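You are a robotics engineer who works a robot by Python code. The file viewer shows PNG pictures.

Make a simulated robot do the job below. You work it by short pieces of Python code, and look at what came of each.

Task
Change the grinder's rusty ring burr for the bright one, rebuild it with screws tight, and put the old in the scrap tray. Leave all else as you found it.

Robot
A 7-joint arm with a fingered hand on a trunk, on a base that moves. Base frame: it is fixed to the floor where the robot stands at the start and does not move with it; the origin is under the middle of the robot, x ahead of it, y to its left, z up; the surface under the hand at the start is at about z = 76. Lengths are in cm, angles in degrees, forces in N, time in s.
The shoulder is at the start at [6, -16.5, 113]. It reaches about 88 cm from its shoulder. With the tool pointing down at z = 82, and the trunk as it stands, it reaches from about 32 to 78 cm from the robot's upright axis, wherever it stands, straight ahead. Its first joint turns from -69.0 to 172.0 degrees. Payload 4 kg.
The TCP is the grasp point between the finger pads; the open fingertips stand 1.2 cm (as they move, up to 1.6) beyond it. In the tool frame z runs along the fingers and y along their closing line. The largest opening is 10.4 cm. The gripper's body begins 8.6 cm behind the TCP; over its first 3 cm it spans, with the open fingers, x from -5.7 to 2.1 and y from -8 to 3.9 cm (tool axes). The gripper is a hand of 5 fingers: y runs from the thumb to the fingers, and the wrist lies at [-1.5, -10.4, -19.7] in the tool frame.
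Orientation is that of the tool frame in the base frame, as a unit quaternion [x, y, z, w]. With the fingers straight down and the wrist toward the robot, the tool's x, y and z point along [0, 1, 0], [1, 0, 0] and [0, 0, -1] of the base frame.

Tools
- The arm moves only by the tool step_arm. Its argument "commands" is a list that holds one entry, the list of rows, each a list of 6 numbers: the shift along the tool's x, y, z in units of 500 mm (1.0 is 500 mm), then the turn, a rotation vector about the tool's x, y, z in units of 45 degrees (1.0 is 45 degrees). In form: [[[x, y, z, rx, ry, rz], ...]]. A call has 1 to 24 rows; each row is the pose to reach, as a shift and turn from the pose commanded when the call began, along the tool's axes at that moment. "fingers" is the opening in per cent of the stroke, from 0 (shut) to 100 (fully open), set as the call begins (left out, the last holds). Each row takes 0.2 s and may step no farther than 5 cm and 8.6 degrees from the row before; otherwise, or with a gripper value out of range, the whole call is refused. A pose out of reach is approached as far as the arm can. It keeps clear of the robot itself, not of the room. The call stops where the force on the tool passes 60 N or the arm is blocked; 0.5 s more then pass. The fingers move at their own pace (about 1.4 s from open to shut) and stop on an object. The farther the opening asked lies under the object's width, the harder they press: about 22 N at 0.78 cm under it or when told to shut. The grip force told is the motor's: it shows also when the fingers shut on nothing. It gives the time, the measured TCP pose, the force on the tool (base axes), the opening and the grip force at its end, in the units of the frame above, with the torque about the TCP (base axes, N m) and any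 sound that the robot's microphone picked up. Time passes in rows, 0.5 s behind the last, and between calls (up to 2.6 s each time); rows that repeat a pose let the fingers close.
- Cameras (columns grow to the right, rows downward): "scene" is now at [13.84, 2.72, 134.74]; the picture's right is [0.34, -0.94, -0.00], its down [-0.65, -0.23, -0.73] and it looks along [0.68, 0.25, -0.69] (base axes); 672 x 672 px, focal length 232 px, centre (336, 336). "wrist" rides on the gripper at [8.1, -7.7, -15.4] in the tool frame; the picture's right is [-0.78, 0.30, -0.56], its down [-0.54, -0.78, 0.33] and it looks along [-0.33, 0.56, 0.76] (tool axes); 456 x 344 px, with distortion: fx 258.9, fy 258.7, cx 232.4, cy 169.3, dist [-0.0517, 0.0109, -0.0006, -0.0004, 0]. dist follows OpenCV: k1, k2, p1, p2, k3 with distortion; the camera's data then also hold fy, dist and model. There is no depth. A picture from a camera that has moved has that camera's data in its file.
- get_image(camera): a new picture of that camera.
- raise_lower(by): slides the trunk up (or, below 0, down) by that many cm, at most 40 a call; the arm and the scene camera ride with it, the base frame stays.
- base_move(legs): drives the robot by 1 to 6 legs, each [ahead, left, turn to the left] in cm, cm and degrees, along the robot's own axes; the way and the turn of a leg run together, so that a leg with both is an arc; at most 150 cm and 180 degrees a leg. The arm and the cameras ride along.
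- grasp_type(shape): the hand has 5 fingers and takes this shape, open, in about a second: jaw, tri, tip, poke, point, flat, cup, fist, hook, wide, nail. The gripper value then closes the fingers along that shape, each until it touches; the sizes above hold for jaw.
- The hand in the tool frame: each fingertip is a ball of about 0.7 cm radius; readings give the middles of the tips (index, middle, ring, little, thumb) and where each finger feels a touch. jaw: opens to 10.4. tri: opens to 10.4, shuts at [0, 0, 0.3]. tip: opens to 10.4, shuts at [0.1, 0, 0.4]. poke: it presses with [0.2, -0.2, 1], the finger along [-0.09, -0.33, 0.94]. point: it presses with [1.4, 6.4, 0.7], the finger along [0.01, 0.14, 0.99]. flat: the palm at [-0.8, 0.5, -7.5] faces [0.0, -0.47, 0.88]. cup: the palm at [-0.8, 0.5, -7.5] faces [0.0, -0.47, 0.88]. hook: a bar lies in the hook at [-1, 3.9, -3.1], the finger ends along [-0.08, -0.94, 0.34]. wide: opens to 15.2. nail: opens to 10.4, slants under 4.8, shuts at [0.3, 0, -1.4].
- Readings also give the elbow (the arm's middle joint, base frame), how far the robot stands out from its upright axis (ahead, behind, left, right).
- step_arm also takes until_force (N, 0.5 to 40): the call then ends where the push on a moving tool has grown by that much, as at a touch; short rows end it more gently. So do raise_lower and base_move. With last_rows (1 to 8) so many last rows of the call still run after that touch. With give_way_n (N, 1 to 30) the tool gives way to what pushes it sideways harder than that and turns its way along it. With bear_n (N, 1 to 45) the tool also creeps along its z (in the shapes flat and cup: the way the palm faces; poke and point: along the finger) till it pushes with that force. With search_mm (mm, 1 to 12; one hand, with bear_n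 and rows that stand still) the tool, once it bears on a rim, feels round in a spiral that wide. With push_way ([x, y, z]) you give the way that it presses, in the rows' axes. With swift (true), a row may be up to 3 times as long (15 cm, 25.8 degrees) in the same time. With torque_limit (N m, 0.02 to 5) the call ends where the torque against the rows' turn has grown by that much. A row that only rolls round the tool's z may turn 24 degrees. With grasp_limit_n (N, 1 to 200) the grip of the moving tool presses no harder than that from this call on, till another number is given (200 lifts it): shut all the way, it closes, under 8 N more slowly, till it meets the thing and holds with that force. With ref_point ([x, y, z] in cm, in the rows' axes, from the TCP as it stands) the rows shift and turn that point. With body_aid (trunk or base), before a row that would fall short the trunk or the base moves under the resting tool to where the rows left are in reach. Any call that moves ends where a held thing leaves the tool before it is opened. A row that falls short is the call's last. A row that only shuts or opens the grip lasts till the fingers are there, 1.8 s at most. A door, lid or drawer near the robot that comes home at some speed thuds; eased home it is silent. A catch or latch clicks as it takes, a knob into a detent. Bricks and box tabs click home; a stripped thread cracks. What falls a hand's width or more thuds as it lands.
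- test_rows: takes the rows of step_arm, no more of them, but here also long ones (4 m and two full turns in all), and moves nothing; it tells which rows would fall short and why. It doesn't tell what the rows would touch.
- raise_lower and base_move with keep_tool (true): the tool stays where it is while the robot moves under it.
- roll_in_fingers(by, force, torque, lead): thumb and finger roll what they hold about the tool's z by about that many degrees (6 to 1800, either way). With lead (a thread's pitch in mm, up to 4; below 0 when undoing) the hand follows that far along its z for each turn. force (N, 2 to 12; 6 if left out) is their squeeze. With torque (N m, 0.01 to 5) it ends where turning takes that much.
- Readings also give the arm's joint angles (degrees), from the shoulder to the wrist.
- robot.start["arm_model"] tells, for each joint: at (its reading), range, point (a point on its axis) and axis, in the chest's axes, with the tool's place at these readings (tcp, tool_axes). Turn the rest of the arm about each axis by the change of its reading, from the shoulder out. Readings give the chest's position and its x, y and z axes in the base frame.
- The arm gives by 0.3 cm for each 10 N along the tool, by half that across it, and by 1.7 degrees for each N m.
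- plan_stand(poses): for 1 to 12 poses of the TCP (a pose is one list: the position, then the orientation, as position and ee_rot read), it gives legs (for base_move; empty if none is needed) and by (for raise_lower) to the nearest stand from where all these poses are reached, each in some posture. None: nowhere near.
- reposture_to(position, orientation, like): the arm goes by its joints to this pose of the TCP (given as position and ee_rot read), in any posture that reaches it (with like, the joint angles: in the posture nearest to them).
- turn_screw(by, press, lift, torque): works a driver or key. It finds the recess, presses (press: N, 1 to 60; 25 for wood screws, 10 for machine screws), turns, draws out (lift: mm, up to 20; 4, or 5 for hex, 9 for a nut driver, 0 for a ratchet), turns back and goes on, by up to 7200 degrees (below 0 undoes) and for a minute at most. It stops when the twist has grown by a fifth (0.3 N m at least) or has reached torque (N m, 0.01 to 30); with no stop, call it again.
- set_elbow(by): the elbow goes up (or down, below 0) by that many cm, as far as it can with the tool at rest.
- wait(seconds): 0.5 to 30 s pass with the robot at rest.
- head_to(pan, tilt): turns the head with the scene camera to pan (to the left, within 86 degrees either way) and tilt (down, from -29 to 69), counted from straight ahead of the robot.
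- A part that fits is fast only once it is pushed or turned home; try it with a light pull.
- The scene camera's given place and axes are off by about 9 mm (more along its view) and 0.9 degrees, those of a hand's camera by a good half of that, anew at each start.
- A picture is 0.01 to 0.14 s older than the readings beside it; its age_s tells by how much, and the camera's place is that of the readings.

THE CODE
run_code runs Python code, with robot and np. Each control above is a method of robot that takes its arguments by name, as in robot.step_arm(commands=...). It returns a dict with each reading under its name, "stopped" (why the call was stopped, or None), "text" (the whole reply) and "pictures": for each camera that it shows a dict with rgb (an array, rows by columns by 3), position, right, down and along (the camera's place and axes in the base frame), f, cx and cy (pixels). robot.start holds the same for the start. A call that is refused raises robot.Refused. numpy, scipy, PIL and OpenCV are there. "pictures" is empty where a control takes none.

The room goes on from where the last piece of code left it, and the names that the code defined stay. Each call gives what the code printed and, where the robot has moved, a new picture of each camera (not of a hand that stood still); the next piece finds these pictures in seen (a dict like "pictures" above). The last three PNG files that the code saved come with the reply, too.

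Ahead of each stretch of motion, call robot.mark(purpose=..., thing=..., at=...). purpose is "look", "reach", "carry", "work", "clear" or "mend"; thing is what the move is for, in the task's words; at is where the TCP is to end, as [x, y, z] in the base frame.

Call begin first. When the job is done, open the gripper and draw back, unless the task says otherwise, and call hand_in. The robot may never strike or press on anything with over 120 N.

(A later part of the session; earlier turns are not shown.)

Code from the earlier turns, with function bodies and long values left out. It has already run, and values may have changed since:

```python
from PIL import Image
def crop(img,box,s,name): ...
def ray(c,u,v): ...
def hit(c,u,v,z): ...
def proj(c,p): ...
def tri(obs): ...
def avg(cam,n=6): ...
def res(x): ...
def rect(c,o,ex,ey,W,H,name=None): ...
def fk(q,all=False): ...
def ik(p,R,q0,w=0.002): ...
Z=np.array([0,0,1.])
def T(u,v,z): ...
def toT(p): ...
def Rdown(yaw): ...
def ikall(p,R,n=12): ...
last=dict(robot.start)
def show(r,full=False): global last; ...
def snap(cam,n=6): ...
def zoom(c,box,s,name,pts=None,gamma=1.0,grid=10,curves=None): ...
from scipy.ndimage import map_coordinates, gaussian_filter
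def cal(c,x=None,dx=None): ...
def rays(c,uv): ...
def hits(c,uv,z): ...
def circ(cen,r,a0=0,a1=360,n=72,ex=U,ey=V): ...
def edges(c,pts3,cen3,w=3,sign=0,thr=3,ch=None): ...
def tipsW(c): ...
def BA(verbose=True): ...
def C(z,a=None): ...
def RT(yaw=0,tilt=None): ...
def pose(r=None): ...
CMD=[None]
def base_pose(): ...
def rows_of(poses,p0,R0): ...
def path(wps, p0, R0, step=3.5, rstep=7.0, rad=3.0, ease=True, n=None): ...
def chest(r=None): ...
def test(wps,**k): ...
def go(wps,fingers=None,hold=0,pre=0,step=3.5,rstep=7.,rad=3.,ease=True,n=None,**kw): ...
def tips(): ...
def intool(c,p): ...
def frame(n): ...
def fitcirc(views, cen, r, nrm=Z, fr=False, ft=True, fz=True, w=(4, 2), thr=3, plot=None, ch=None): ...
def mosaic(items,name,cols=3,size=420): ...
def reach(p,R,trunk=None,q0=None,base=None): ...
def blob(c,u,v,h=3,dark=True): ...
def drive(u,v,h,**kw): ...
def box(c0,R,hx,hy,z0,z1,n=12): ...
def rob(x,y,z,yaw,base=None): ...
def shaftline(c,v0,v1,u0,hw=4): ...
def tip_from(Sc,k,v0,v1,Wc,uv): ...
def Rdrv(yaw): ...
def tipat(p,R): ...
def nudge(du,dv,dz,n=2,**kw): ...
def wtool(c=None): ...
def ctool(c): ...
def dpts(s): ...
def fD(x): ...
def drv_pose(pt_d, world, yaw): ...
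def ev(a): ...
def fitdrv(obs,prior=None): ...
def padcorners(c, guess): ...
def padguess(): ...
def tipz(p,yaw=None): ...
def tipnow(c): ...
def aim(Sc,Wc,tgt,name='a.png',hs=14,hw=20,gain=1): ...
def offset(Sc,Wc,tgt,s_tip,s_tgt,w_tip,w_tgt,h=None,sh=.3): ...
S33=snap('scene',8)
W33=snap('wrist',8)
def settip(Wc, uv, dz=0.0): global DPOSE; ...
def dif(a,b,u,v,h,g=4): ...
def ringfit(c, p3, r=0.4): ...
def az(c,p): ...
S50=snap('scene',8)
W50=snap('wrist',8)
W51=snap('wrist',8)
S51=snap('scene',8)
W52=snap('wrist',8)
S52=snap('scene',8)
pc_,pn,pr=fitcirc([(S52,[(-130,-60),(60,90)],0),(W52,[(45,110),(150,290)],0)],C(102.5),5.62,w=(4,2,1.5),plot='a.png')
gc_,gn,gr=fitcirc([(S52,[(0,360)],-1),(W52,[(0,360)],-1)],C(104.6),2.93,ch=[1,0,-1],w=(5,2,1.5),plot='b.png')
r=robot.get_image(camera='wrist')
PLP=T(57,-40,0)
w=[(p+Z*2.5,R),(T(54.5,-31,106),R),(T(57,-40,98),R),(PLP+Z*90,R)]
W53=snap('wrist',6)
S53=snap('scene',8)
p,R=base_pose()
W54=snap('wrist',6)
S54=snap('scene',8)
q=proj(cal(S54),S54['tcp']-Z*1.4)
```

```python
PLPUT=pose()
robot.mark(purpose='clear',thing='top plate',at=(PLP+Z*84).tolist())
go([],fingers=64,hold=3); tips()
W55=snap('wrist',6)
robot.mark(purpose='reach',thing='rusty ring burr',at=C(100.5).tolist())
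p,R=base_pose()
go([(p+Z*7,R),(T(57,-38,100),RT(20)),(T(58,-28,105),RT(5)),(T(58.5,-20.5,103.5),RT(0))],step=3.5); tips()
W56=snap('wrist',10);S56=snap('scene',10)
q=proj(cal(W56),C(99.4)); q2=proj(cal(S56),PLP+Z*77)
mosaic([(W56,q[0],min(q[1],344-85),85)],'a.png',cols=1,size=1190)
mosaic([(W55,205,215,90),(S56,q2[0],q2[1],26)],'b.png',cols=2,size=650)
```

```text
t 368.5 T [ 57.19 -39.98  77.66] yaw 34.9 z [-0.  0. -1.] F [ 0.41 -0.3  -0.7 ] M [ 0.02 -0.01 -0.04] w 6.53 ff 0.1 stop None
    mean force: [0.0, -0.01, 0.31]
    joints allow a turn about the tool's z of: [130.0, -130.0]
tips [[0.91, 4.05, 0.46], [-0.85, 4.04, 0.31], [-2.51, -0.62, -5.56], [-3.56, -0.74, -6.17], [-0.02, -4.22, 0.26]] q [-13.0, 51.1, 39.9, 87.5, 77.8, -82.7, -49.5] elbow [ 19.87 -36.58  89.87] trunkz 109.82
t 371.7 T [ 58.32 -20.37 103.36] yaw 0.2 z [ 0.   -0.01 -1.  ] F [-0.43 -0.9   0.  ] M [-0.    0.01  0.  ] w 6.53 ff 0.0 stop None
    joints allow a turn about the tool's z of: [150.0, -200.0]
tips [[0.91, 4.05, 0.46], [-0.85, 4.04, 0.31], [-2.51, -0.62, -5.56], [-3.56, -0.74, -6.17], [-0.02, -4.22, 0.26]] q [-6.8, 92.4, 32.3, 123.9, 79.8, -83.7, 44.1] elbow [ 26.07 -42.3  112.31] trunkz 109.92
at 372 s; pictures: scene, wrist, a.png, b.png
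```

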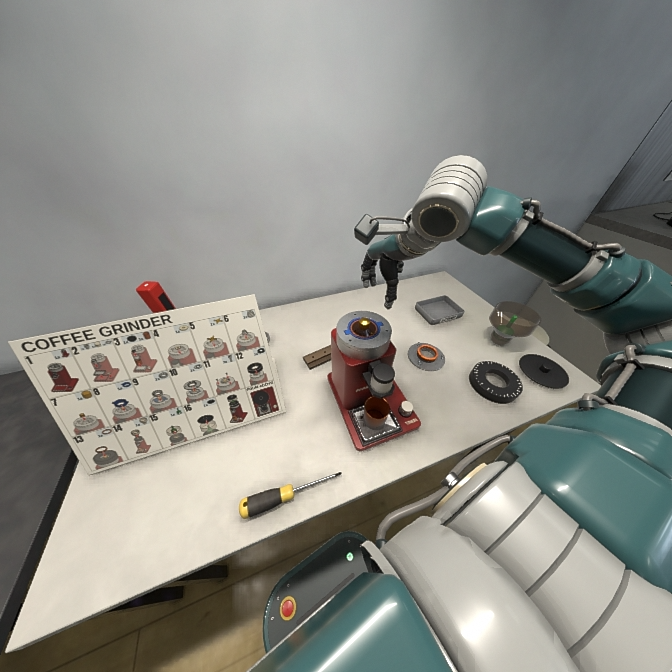

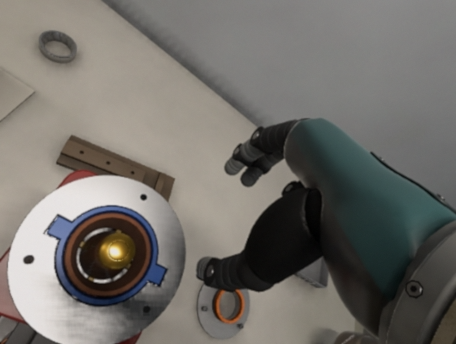

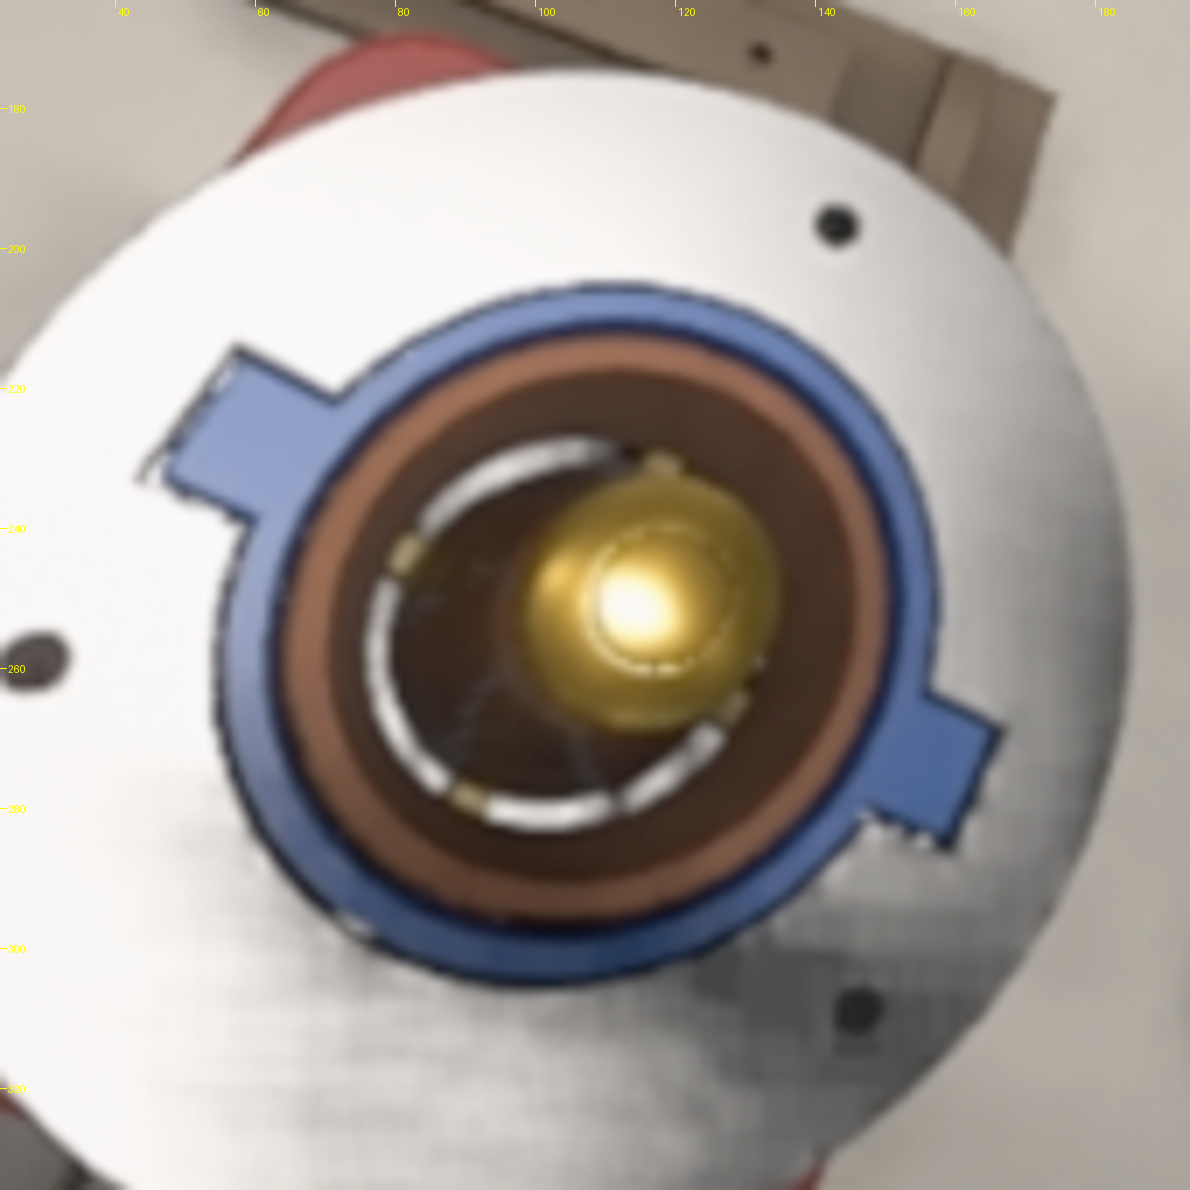

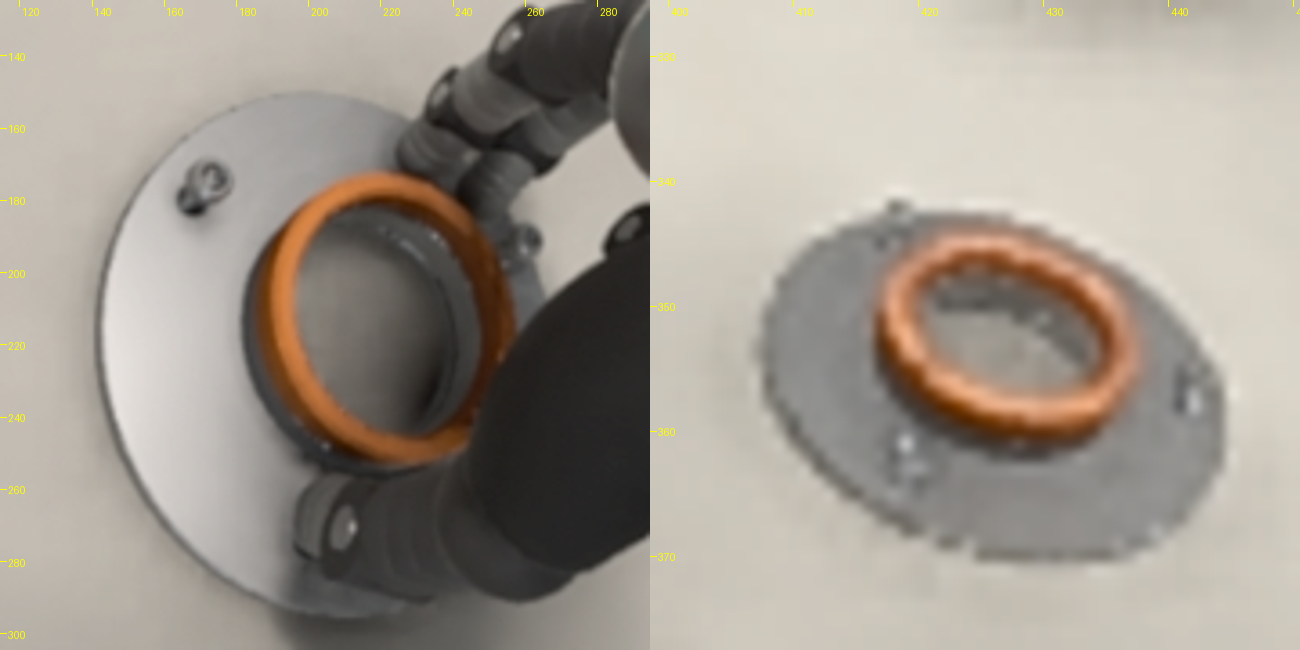

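```python
HS={}
for k,a,b in (('A',(349.1,339.9),(28.7,259)),('B',(354.1,313.9),(143.2,196.7)),('C',(386,330.1),(146.2,309))):
    a=blob(S56,*a,2); b=blob(W56,*b,6); p,e=tri([(cal(S56),*a),(cal(W56),*b)]); HS[k]=p; print(k,toT(p),e,a,b)
hc=np.mean(list(HS.values()),0); print('centre',toT(hc)); zh=hc[2]
full=[(0,360)]
for nm,r0,dz,sg,ch_ in (('carrier out',3.2,0,-1,[-1,0,1]),('burr out',2.7,0,-1,[1,0,-1]),('burr in',2.35,0,1,[1,0,0])):
    print(nm); fitcirc([(S56,full,sg),(W56,full,sg)],hc+Z*dz,r0,fr=True,ft=False,ch=ch_,w=(3,1.5))
    fitcirc([(W56,full,sg)],hc+Z*dz,r0,fr=True,ft=False,fz=False,ch=ch_,w=(3,1.5))
print('rim');fitcirc([(S56,[(-100,60)],1),(W56,[(-100,30)],0)],hc,5.62,fr=True,ft=False,w=(3,1.5))
cv=[circ(hc-Z*1.5,1.85),circ(hc+Z*.9,1.15),circ(hc+Z*1.5,.65),circ(hc,2.7),circ(hc,2.35)]
mosaic([(W56,108,255,58,None,[proj(cal(W56),a) for a in cv]),(S56,364,326,22,None,[proj(cal(S56),a) for a in cv])],'a.png',cols=2,size=790)
mosaic([(S56,364,326,20)],'b.png',cols=1,size=1000)
```

```text
A [ 50.76 -10.9   99.29] [[0.1, 0.0], [-0.2, -0.3]] (349.70483460559797, 340.00763358778624) (28.310550683238784, 259.19016745969975)
B [ 57.8  -15.    99.11] [[0.2, 0.0], [-0.2, -0.4]] (354.52935082872926, 314.0) (143.18725050891595, 196.77350335915102)
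C [ 50.7  -18.95  99.31] [[0.3, -0.1], [-0.6, -0.5]] (386.52276127377644, 330.1053643941013) (146.17457434733257, 309.13991676125613)
centre [ 53.09 -14.95  99.24]
carrier out
circle [ 53.1  -15.    99.13] tilt [-0.  0.] r 3.31 n [68, 81] med res 0.13
circle [ 53.08 -14.99  99.24] tilt [ 0. -0.] r 3.29 n [81] med res 0.10
burr out
circle [ 53.06 -14.96  99.26] tilt [ 0. -0.] r 2.82 n [90, 90] med res 0.14
circle [ 53.06 -14.96  99.24] tilt [ 0. -0.] r 2.82 n [90] med res 0.09
burr in
circle [ 53.06 -14.96  99.28] tilt [ 0. -0.] r 2.46 n [70, 90] med res 0.10
circle [ 53.07 -14.97  99.24] tilt [ 0. -0.] r 2.47 n [90] med res 0.09
rim
circle [ 53.07 -14.97  99.1 ] tilt [-0. -0.] r 5.73 n [40, 32] med res 0.14
at 372 s; pictures: a.png, b.png
```

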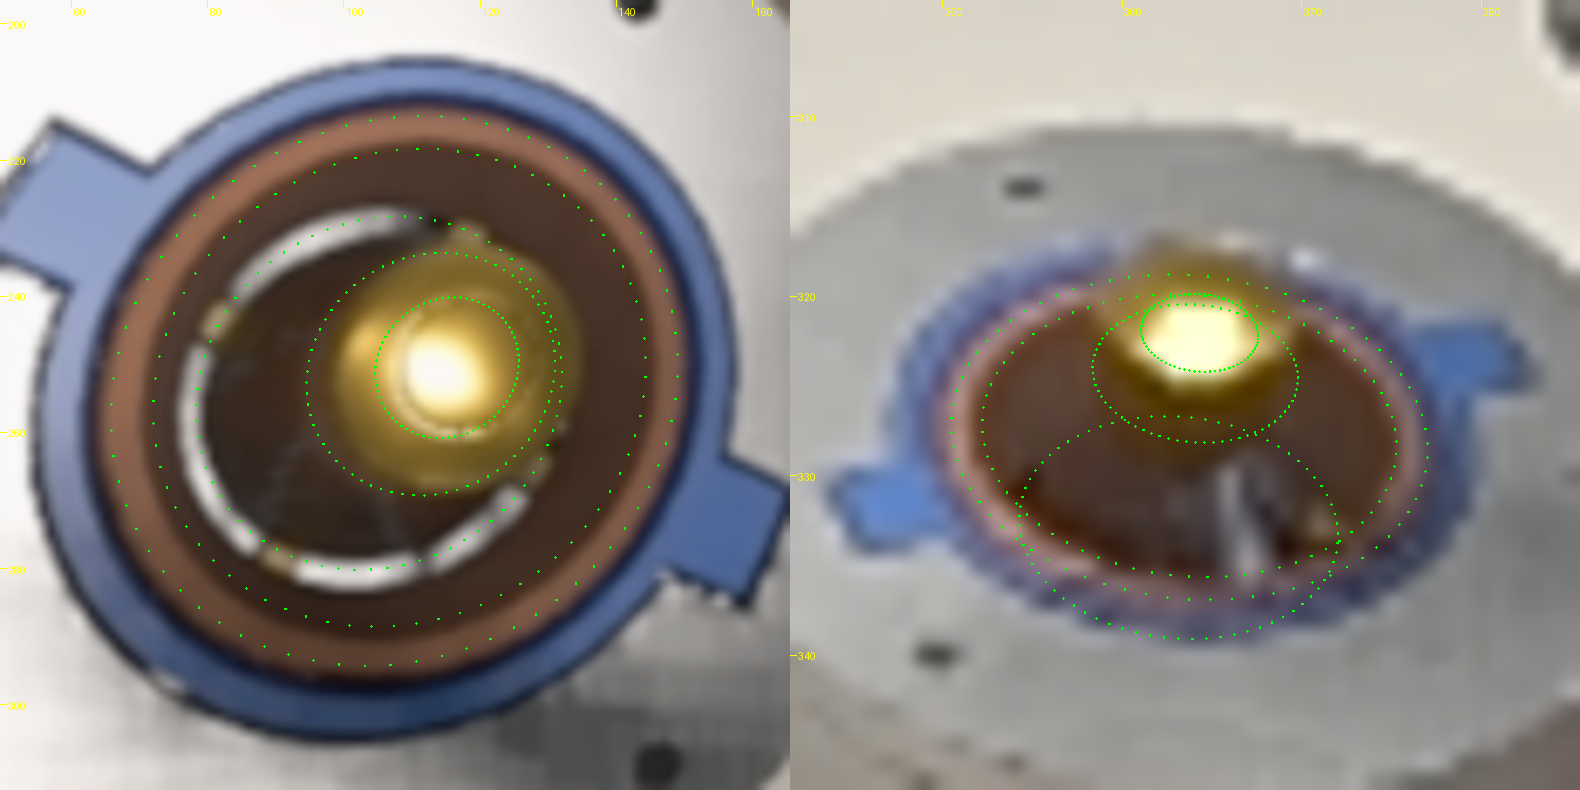

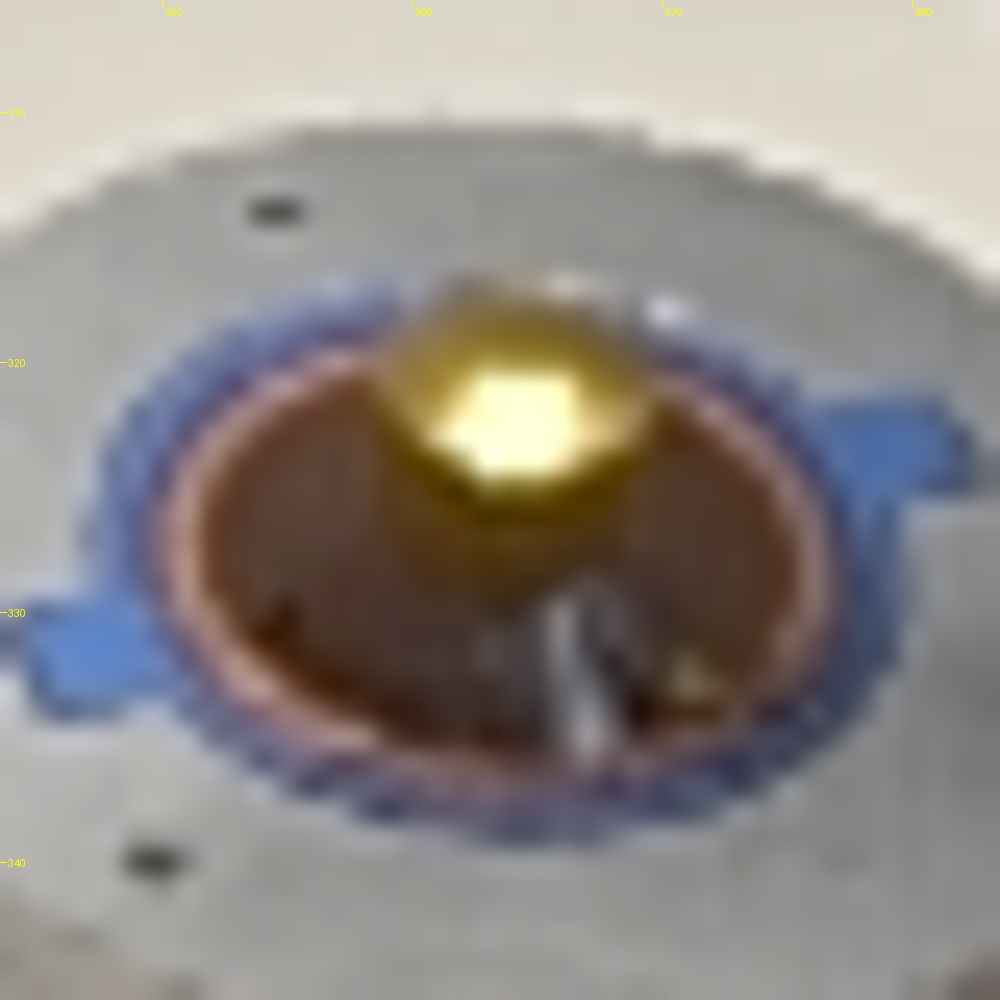

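```python
BC=T(53.07,-14.96,99.25)
# radial profile across burr, groove and carrier, averaged over sectors
cc=cal(W56); g=W56['rgb'].astype(float); rs=np.arange(2.3,3.5,.04)
import matplotlib
prof={}
for a0 in (0,45,135,180,225,315):
    P_=np.array([[map_coordinates(g[...,k],proj(cc,circ(BC,r,a0-15,a0+15,20))[:,::-1].T,order=3).mean() for k in range(3)] for r in rs]); prof[a0]=P_
    print(a0,' '.join('%3d'%v for v in P_.sum(1)[8:24]))
print('r ',' '.join('%3d'%(v*100) for v in rs[8:24]))
for nm,Sc,Wc,a,b in (('idxDIP 7.9',S50,W50,(338.8,334),(239.5,147)),('thIP 7.9',S50,W50,(381.5,350),(207.5,275.5)),('idxDIP 4.8',S51,W51,(340.8,336.5),(233,159)),('thIP 4.8',S51,W51,(377,355),(212.5,261.5)),('idxDIP drv',S33,W33,(377.8,264.5),(234.5,163.5)),('thIP drv',S33,W33,(421,271.5),(216.5,250.5))):
    p,e=tri([(cal(Sc),*a),(cal(Wc),*b)]); print(nm,intool(Wc,p),e,'tips',Wc['tips'][0],Wc['tips'][4])
mosaic([(W56,235,165,28),(W56,210,270,28),(S56,368,280,14),(S56,388,298,14),(S33,380,268,16),(S33,416,276,16)],'a.png',cols=3,size=480)
```

```text
Traceback (most recent call last):
  File "code93", line 5, in <module>
    import matplotlib
ModuleNotFoundError: No module named 'matplotlib'
at 372 s; pictures: none, as the robot has not moved
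```

```python
for a0 in (0,45,135,180,225,315):
    P_=np.array([[map_coordinates(g[...,k],proj(cc,circ(BC,r,a0-15,a0+15,20))[:,::-1].T,order=3).mean() for k in range(3)] for r in rs])
    print('%3d'%a0,' '.join('%3d'%v for v in P_.sum(1)[8:28]))
print('r  ',' '.join('%3d'%(v*100) for v in rs[8:28]))
for nm,Sc,Wc,a,b in (('idxDIP 7.9',S50,W50,(338.8,334),(239.5,147)),('thIP 7.9',S50,W50,(381.5,350),(207.5,275.5)),('idxDIP 4.8',S51,W51,(340.8,336.5),(233,159)),('thIP 4.8',S51,W51,(377,355),(212.5,261.5)),('idxDIP drv',S33,W33,(377.8,264.5),(234.5,163.5)),('thIP drv',S33,W33,(421,271.5),(216.5,250.5))):
    p,e=tri([(cal(Sc),*a),(cal(Wc),*b)]); print(nm,intool(Wc,p),e,'tips',Wc['tips'][0],Wc['tips'][4])
mosaic([(W56,235,165,28),(W56,210,270,28),(S56,368,280,14),(S56,388,298,14),(S33,380,268,16),(S33,416,276,16)],'a.png',cols=3,size=480)
```

```text
0 265 262 247 216 172 128 102 109 154 220 283 325 342 344 335 305 266 265 338 462
 45 286 281 264 231 186 140 114 130 190 275 351 394 408 408 396 349 291 297 404 561
135 224 223 210 176 132  90  75 108 184 277 335 347 346 346 341 304 215 162 282 507
180 137 137 130 111  85  60  46  51  76 118 153 167 169 169 169 166 153 127 139 235
225 177 176 168 147 113  78  54  50  70 104 137 157 163 164 162 153 126  92  87 122
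315 225 221 208 182 147 112  92  97 129 179 230 266 283 287 280 258 225 210 250 339
r   262 266 270 274 278 282 286 290 294 298 302 306 310 314 318 322 326 330 334 338
idxDIP 7.9 [ 1.56  4.85 -1.31] [[-0.1, -0.3], [-0.7, 0.3]] tips [0.9, 4.6, 0.4] [0.01, -4.67, 0.27]
thIP 7.9 [ 0.46 -4.93 -1.25] [[-0.1, -0.1], [-0.1, 0.5]] tips [0.9, 4.6, 0.4] [0.01, -4.67, 0.27]
idxDIP 4.8 [ 1.1   4.33 -1.4 ] [[1.1, 3.7], [9.7, -5.6]] tips [0.9, 3.08, 0.41] [-0.06, -3.51, 0.35]
thIP 4.8 [ 0.7  -4.3  -1.66] [[-0.2, -0.1], [-0.3, 0.8]] tips [0.9, 3.08, 0.41] [-0.06, -3.51, 0.35]
idxDIP drv [ 1.35  3.35 -1.02] [[-0.4, -0.5], [-0.7, 1.0]] tips [0.58, 2.45, 0.41] [-0.03, -2.47, 0.33]
thIP drv [ 0.73 -3.45 -1.73] [[-0.1, -0.1], [-0.1, 0.2]] tips [0.58, 2.45, 0.41] [-0.03, -2.47, 0.33]
at 372 s; pictures: a.png
```

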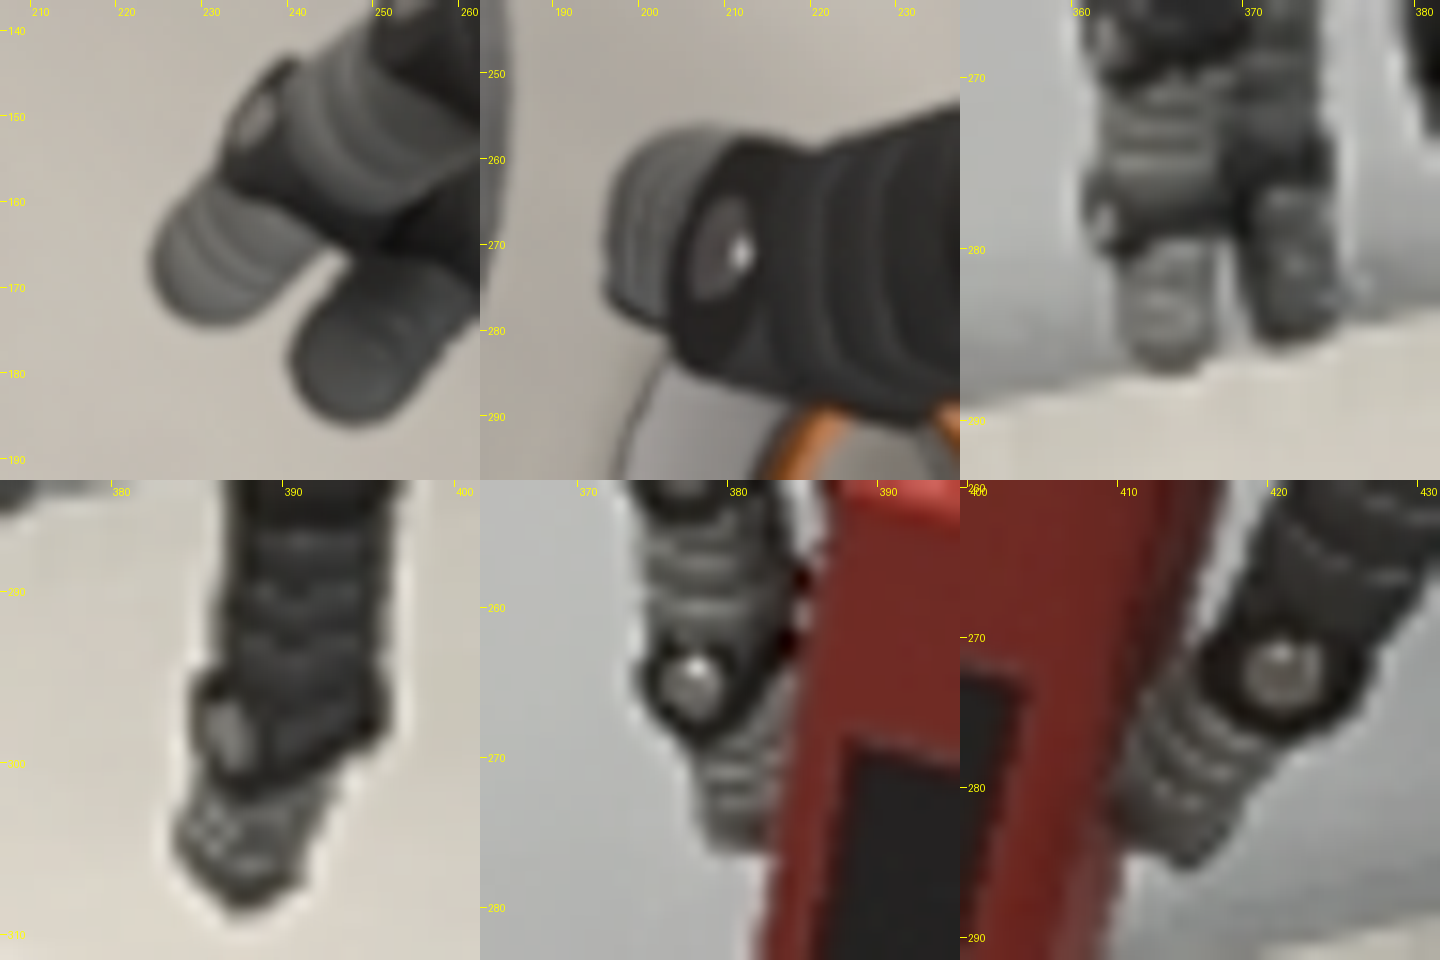

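```python
robot.mark(purpose='reach',thing='rusty ring burr',at=(BC+Z*1.2).tolist())
show(robot.grasp_type(shape='tip')); tips(); CMD[0]=None
Rb=RT(45); xb,yb=Rb[:,0],Rb[:,1]
go([(BC+Z*4.2+yb*.33+T(1.5,-1.5,0),RT(30)),(BC+Z*2.0+yb*.33,Rb)],fingers=43,step=2,rad=1,hold=1); tips()
W57=snap('wrist',8);S57=snap('scene',8)
def burrfit(Wc,z=99.25,r=2.81,cen=None,arcs=[(0,360)]):
    cen=BC if cen is None else cen
    ce,_,_=fitcirc([(Wc,arcs,-1)],np.array([cen[0],cen[1],z]),r,ft=False,fz=False,ch=[1,0,-1],w=(4,1.5)); return ce
ce=burrfit(W57); print('in tool',intool(W57,ce))
mosaic([(W57,215,213,60,proj(cal(W57),tipsW(W57)[[0,4]]),[proj(cal(W57),circ(ce,2.81))]),(S57,364,320,25,proj(cal(S57),tipsW(S57)[[0,4]]))],'a.png',cols=2,size=780)
```

```text
t 372.6 T [ 58.32 -20.39 103.38] yaw 0.2 z [ 0.   -0.01 -1.  ] F [0.36 0.05 0.3 ] M [0.01 0.02 0.02] w 9.75 ff 0.1 stop None
tips [[0.12, 5.83, 0.35], [-0.93, -0.37, -4.55], [-2.51, -0.62, -5.56], [-3.56, -0.74, -6.17], [-0.03, -5.9, 0.16]] q [-6.8, 92.3, 32.4, 123.8, 79.8, -83.7, 44.0] elbow [ 26.33 -42.25 111.93] trunkz 109.92
t 375.1 T [ 53.24 -14.83 101.47] yaw 45.1 z [-0.01  0.   -1.  ] F [ 0.05 -0.13  0.9 ] M [0.   0.03 0.03] w 4.33 ff 0.0 stop None
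    joints allow a turn about the tool's z of: [170.0, -180.0]
tips [[-0.01, 2.91, 0.41], [-0.86, -0.39, -4.69], [-2.47, -0.62, -5.54], [-3.56, -0.74, -6.17], [-0.01, -3.08, 0.27]] q [-9.4, 84.8, 36.2, 125.5, 101.2, -77.8, 1.2] elbow [ 25.27 -42.1  107.54] trunkz 109.71
circle [ 53.27 -14.75  99.25] tilt [-0. -0.] r 2.81 n [65] med res 0.13
in tool [0.02 0.08 2.22]
at 375 s; pictures: scene, wrist, a.png
```

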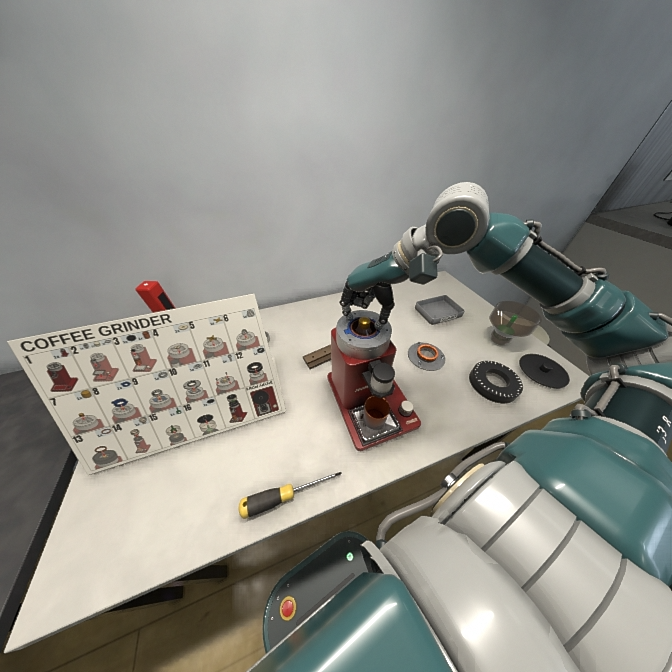

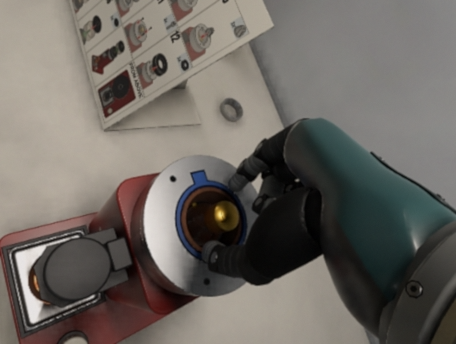

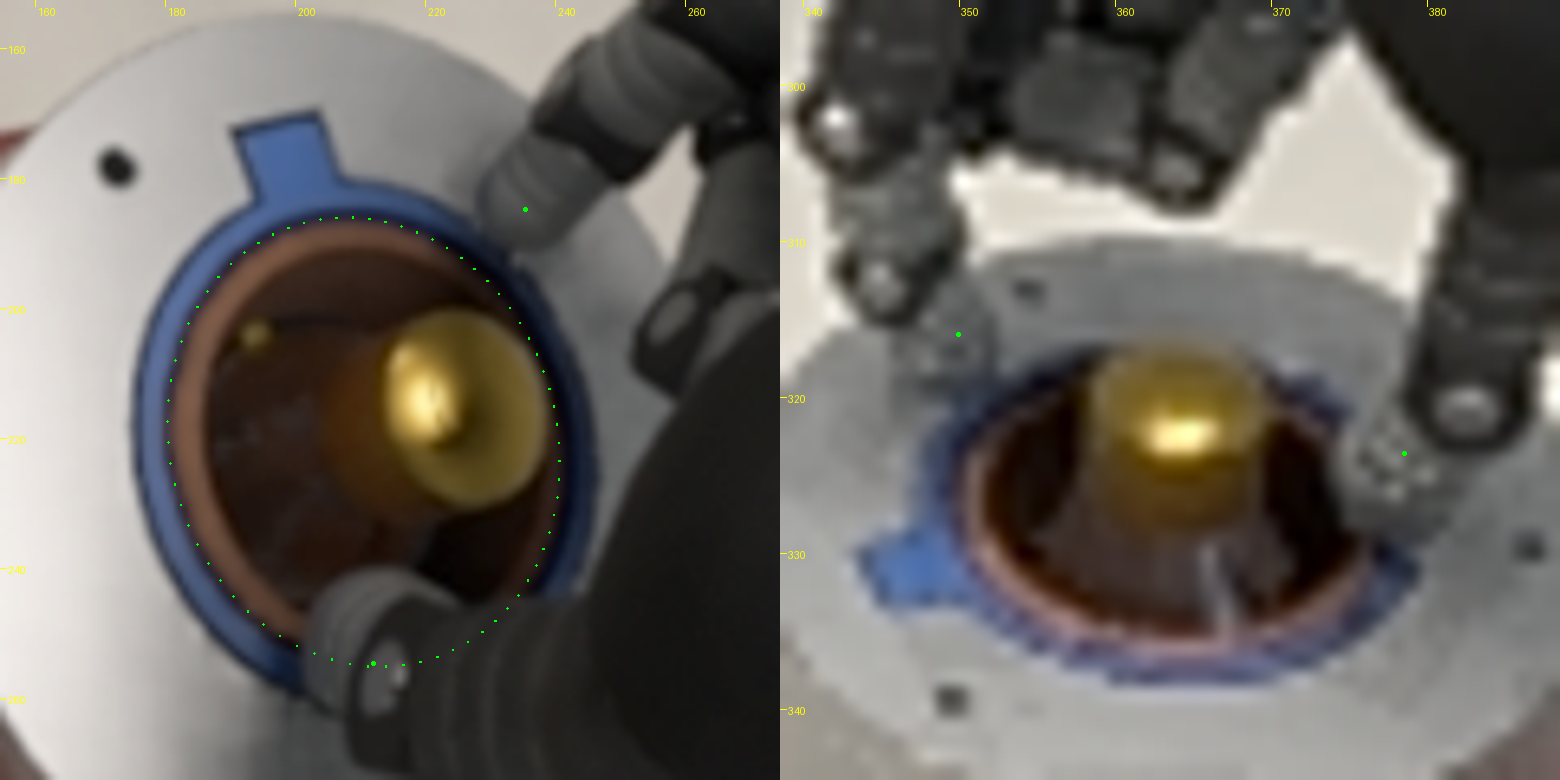

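```python
W58=snap('wrist'); S58=snap('scene')
Image.fromarray(W58['rgb']).resize((1368,1032),Image.BICUBIC).save('/tmp/w.png')
u,v=proj(cal(S58),BC)[:2] if np.ndim(proj(cal(S58),BC))==1 else proj(cal(S58),BC)[0]
print(u,v)
zoom(S58,(int(u)-50,int(v)-50,int(u)+50,int(v)+50),9,'/tmp/s.png',gamma=0.8)
Image.fromarray(S58['rgb']).resize((1008,1008),Image.BICUBIC).save('/tmp/s2.png')
tips(); print(last['text'])
```

```text
363.76548590593916 326.88518914840233
tips [[-0.01, 2.91, 0.41], [-0.86, -0.39, -4.69], [-2.47, -0.62, -5.54], [-3.56, -0.74, -6.17], [-0.01, -3.08, 0.27]] q [-9.4, 84.8, 36.2, 125.5, 101.2, -77.8, 1.2] elbow [ 25.27 -42.1  107.54] trunkz 109.71
clock: 375.1
position: [54.47, 9.35, 101.47]
ee_rot: [0.17, 0.985, -0.001, -0.003]
contact_force: [0.1, -0.1, 0.9]
ft_torque: [-0.01, 0.03, 0.03]
gripper_width: 4.33
finger_force: 0.0
shape: tip
fingertips: [[-0.01, 2.91, 0.41], [-0.86, -0.39, -4.69], [-2.47, -0.62, -5.54], [-3.56, -0.74, -6.17], [-0.01, -3.08, 0.27]]
joint angles: [-9.4, 84.8, 36.2, 125.5, 101.2, -77.8, 1.2]
elbow: [40.84, -27.26, 107.54]
joints allow a turn about the tool's z of: [170.0, -180.0]
trunk travel left (down, up): [-59.4, 31.6]
robot x, y, heading: [6.11, 9.4, 35.8]
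stands out: [45.0, 24.0, 24.0, 57.8]
chest position: [6.24, 9.29, 109.71]
chest axes: [[0.8145, 0.5802, -0.0011], [-0.5802, 0.8145, 0.0037], [0.0031, -0.0024, 1.0]]
head pan, tilt: [-29.9, 45.0]
at 375 s; pictures: w.png, s.png, s2.png
```

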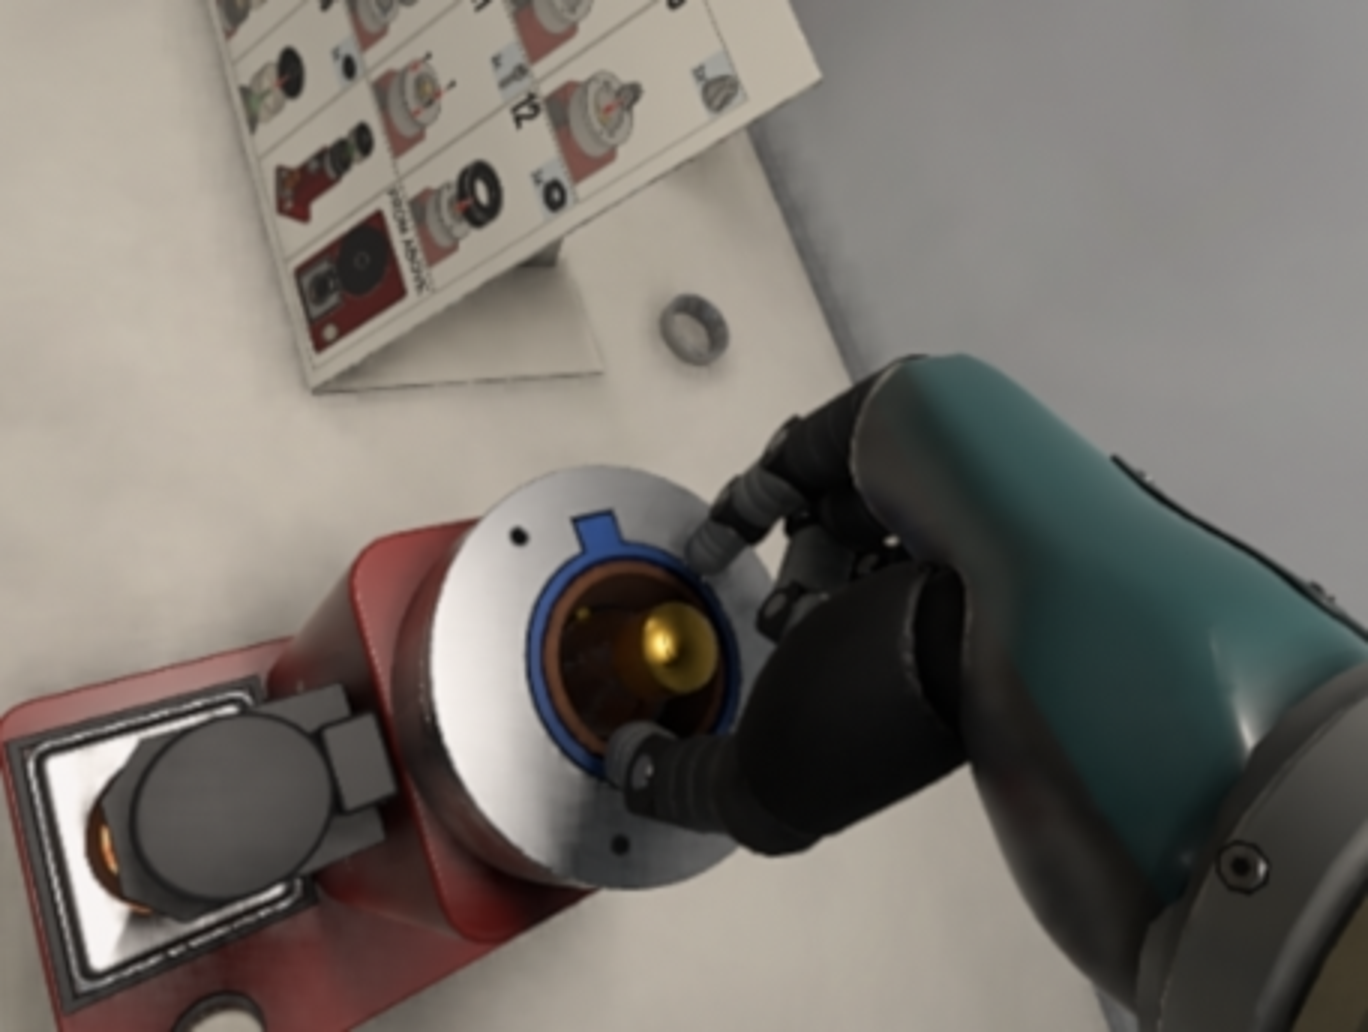

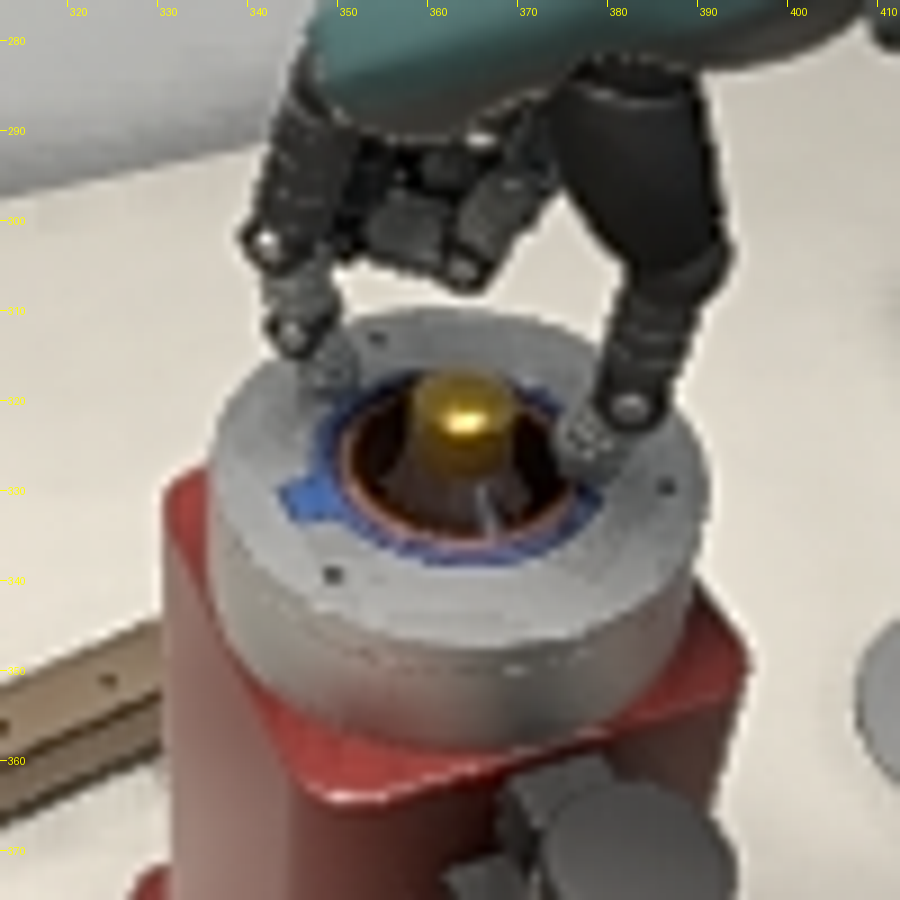

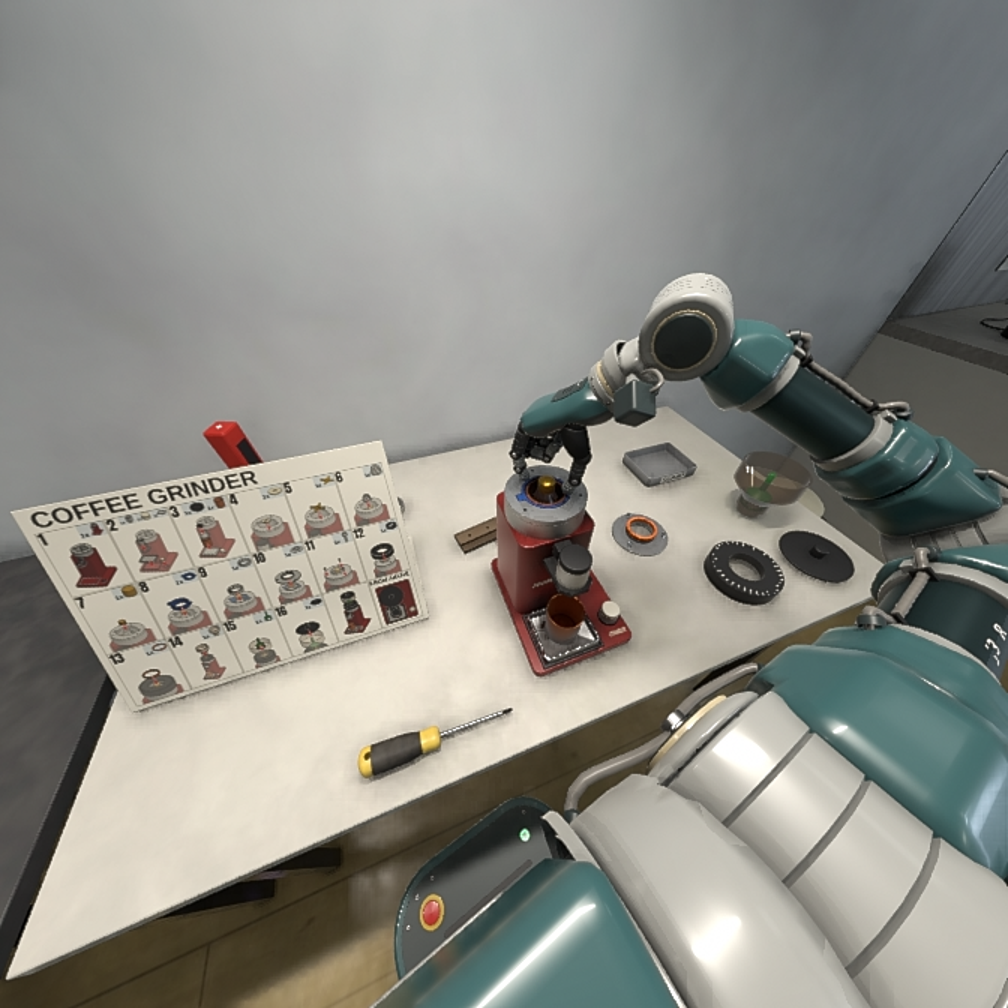

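```python
ce=burrfit(W58); it=intool(W58,ce); print(it)
p,R=base_pose()
tgt=p+R@np.array([it[0],it[1]+0.33,0])+np.array([0,0,-0.7])
robot.mark(purpose='reach',thing='rusty ring burr',at=[float(x) for x in tgt+[0,0,-0.3]])
go([(tgt,R)],n=3,until_force=3)
go([],hold=5,bear_n=3)
W59=snap('wrist'); S59=snap('scene')
ce=burrfit(W59); print(intool(W59,ce)); tips()
u,v=proj(cal(W59),BC)
zoom(W59,(int(u)-60,int(v)-60,int(u)+60,int(v)+60),8,'/tmp/w.png',gamma=0.7)
u,v=proj(cal(S59),BC)
zoom(S59,(int(u)-35,int(v)-35,int(u)+35,int(v)+35),12,'/tmp/s.png',gamma=0.8)
```

```text
circle [ 53.28 -14.75  99.25] tilt [-0. -0.] r 2.81 n [61] med res 0.12
[0.02 0.08 2.22]
t 376.5 T [ 53.48 -14.44 100.78] yaw 45.0 z [-0.  0. -1.] F [0.22 0.23 1.5 ] M [ 0.03 -0.04  0.02] w 4.35 ff 0.1 stop stopped in row 3: the force on the tool changed by as much as was asked; the commanded pose now lies on the row's line, as far along as the tool got
    touch: [[0.34, 3.17, 1.2], -, -, -, -]
    joints allow a turn about the tool's z of: [170.0, -180.0]
    stopped in row 3: the force on the tool changed by as much as was asked; the commanded pose now lies on the row's line, as far along as the tool got
t 377.9 T [ 53.47 -14.48 100.76] yaw 45.0 z [-0.  0. -1.] F [-0.31  0.04  1.  ] M [ 0.09 -0.04 -0.02] w 4.44 ff 0.0 stop None
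    mean force: [-1.01, 0.05, 2.83]
    touch: [[0.2, 3.2, 1.16], -, -, -, -]
    joints allow a turn about the tool's z of: [170.0, -180.0]
circle [ 53.32 -14.62  99.25] tilt [ 0. -0.] r 2.81 n [61] med res 0.18
[-0.   -0.21  1.51]
tips [[-0.03, 3.03, 0.39], [-0.86, -0.39, -4.69], [-2.47, -0.62, -5.54], [-3.56, -0.74, -6.17], [-0.01, -3.08, 0.27]] q [-9.8, 84.8, 35.3, 125.7, 100.5, -76.5, 1.2] elbow [ 25.16 -42.46 107.66] trunkz 109.71
at 378 s; pictures: scene, wrist, w.png, s.png
```

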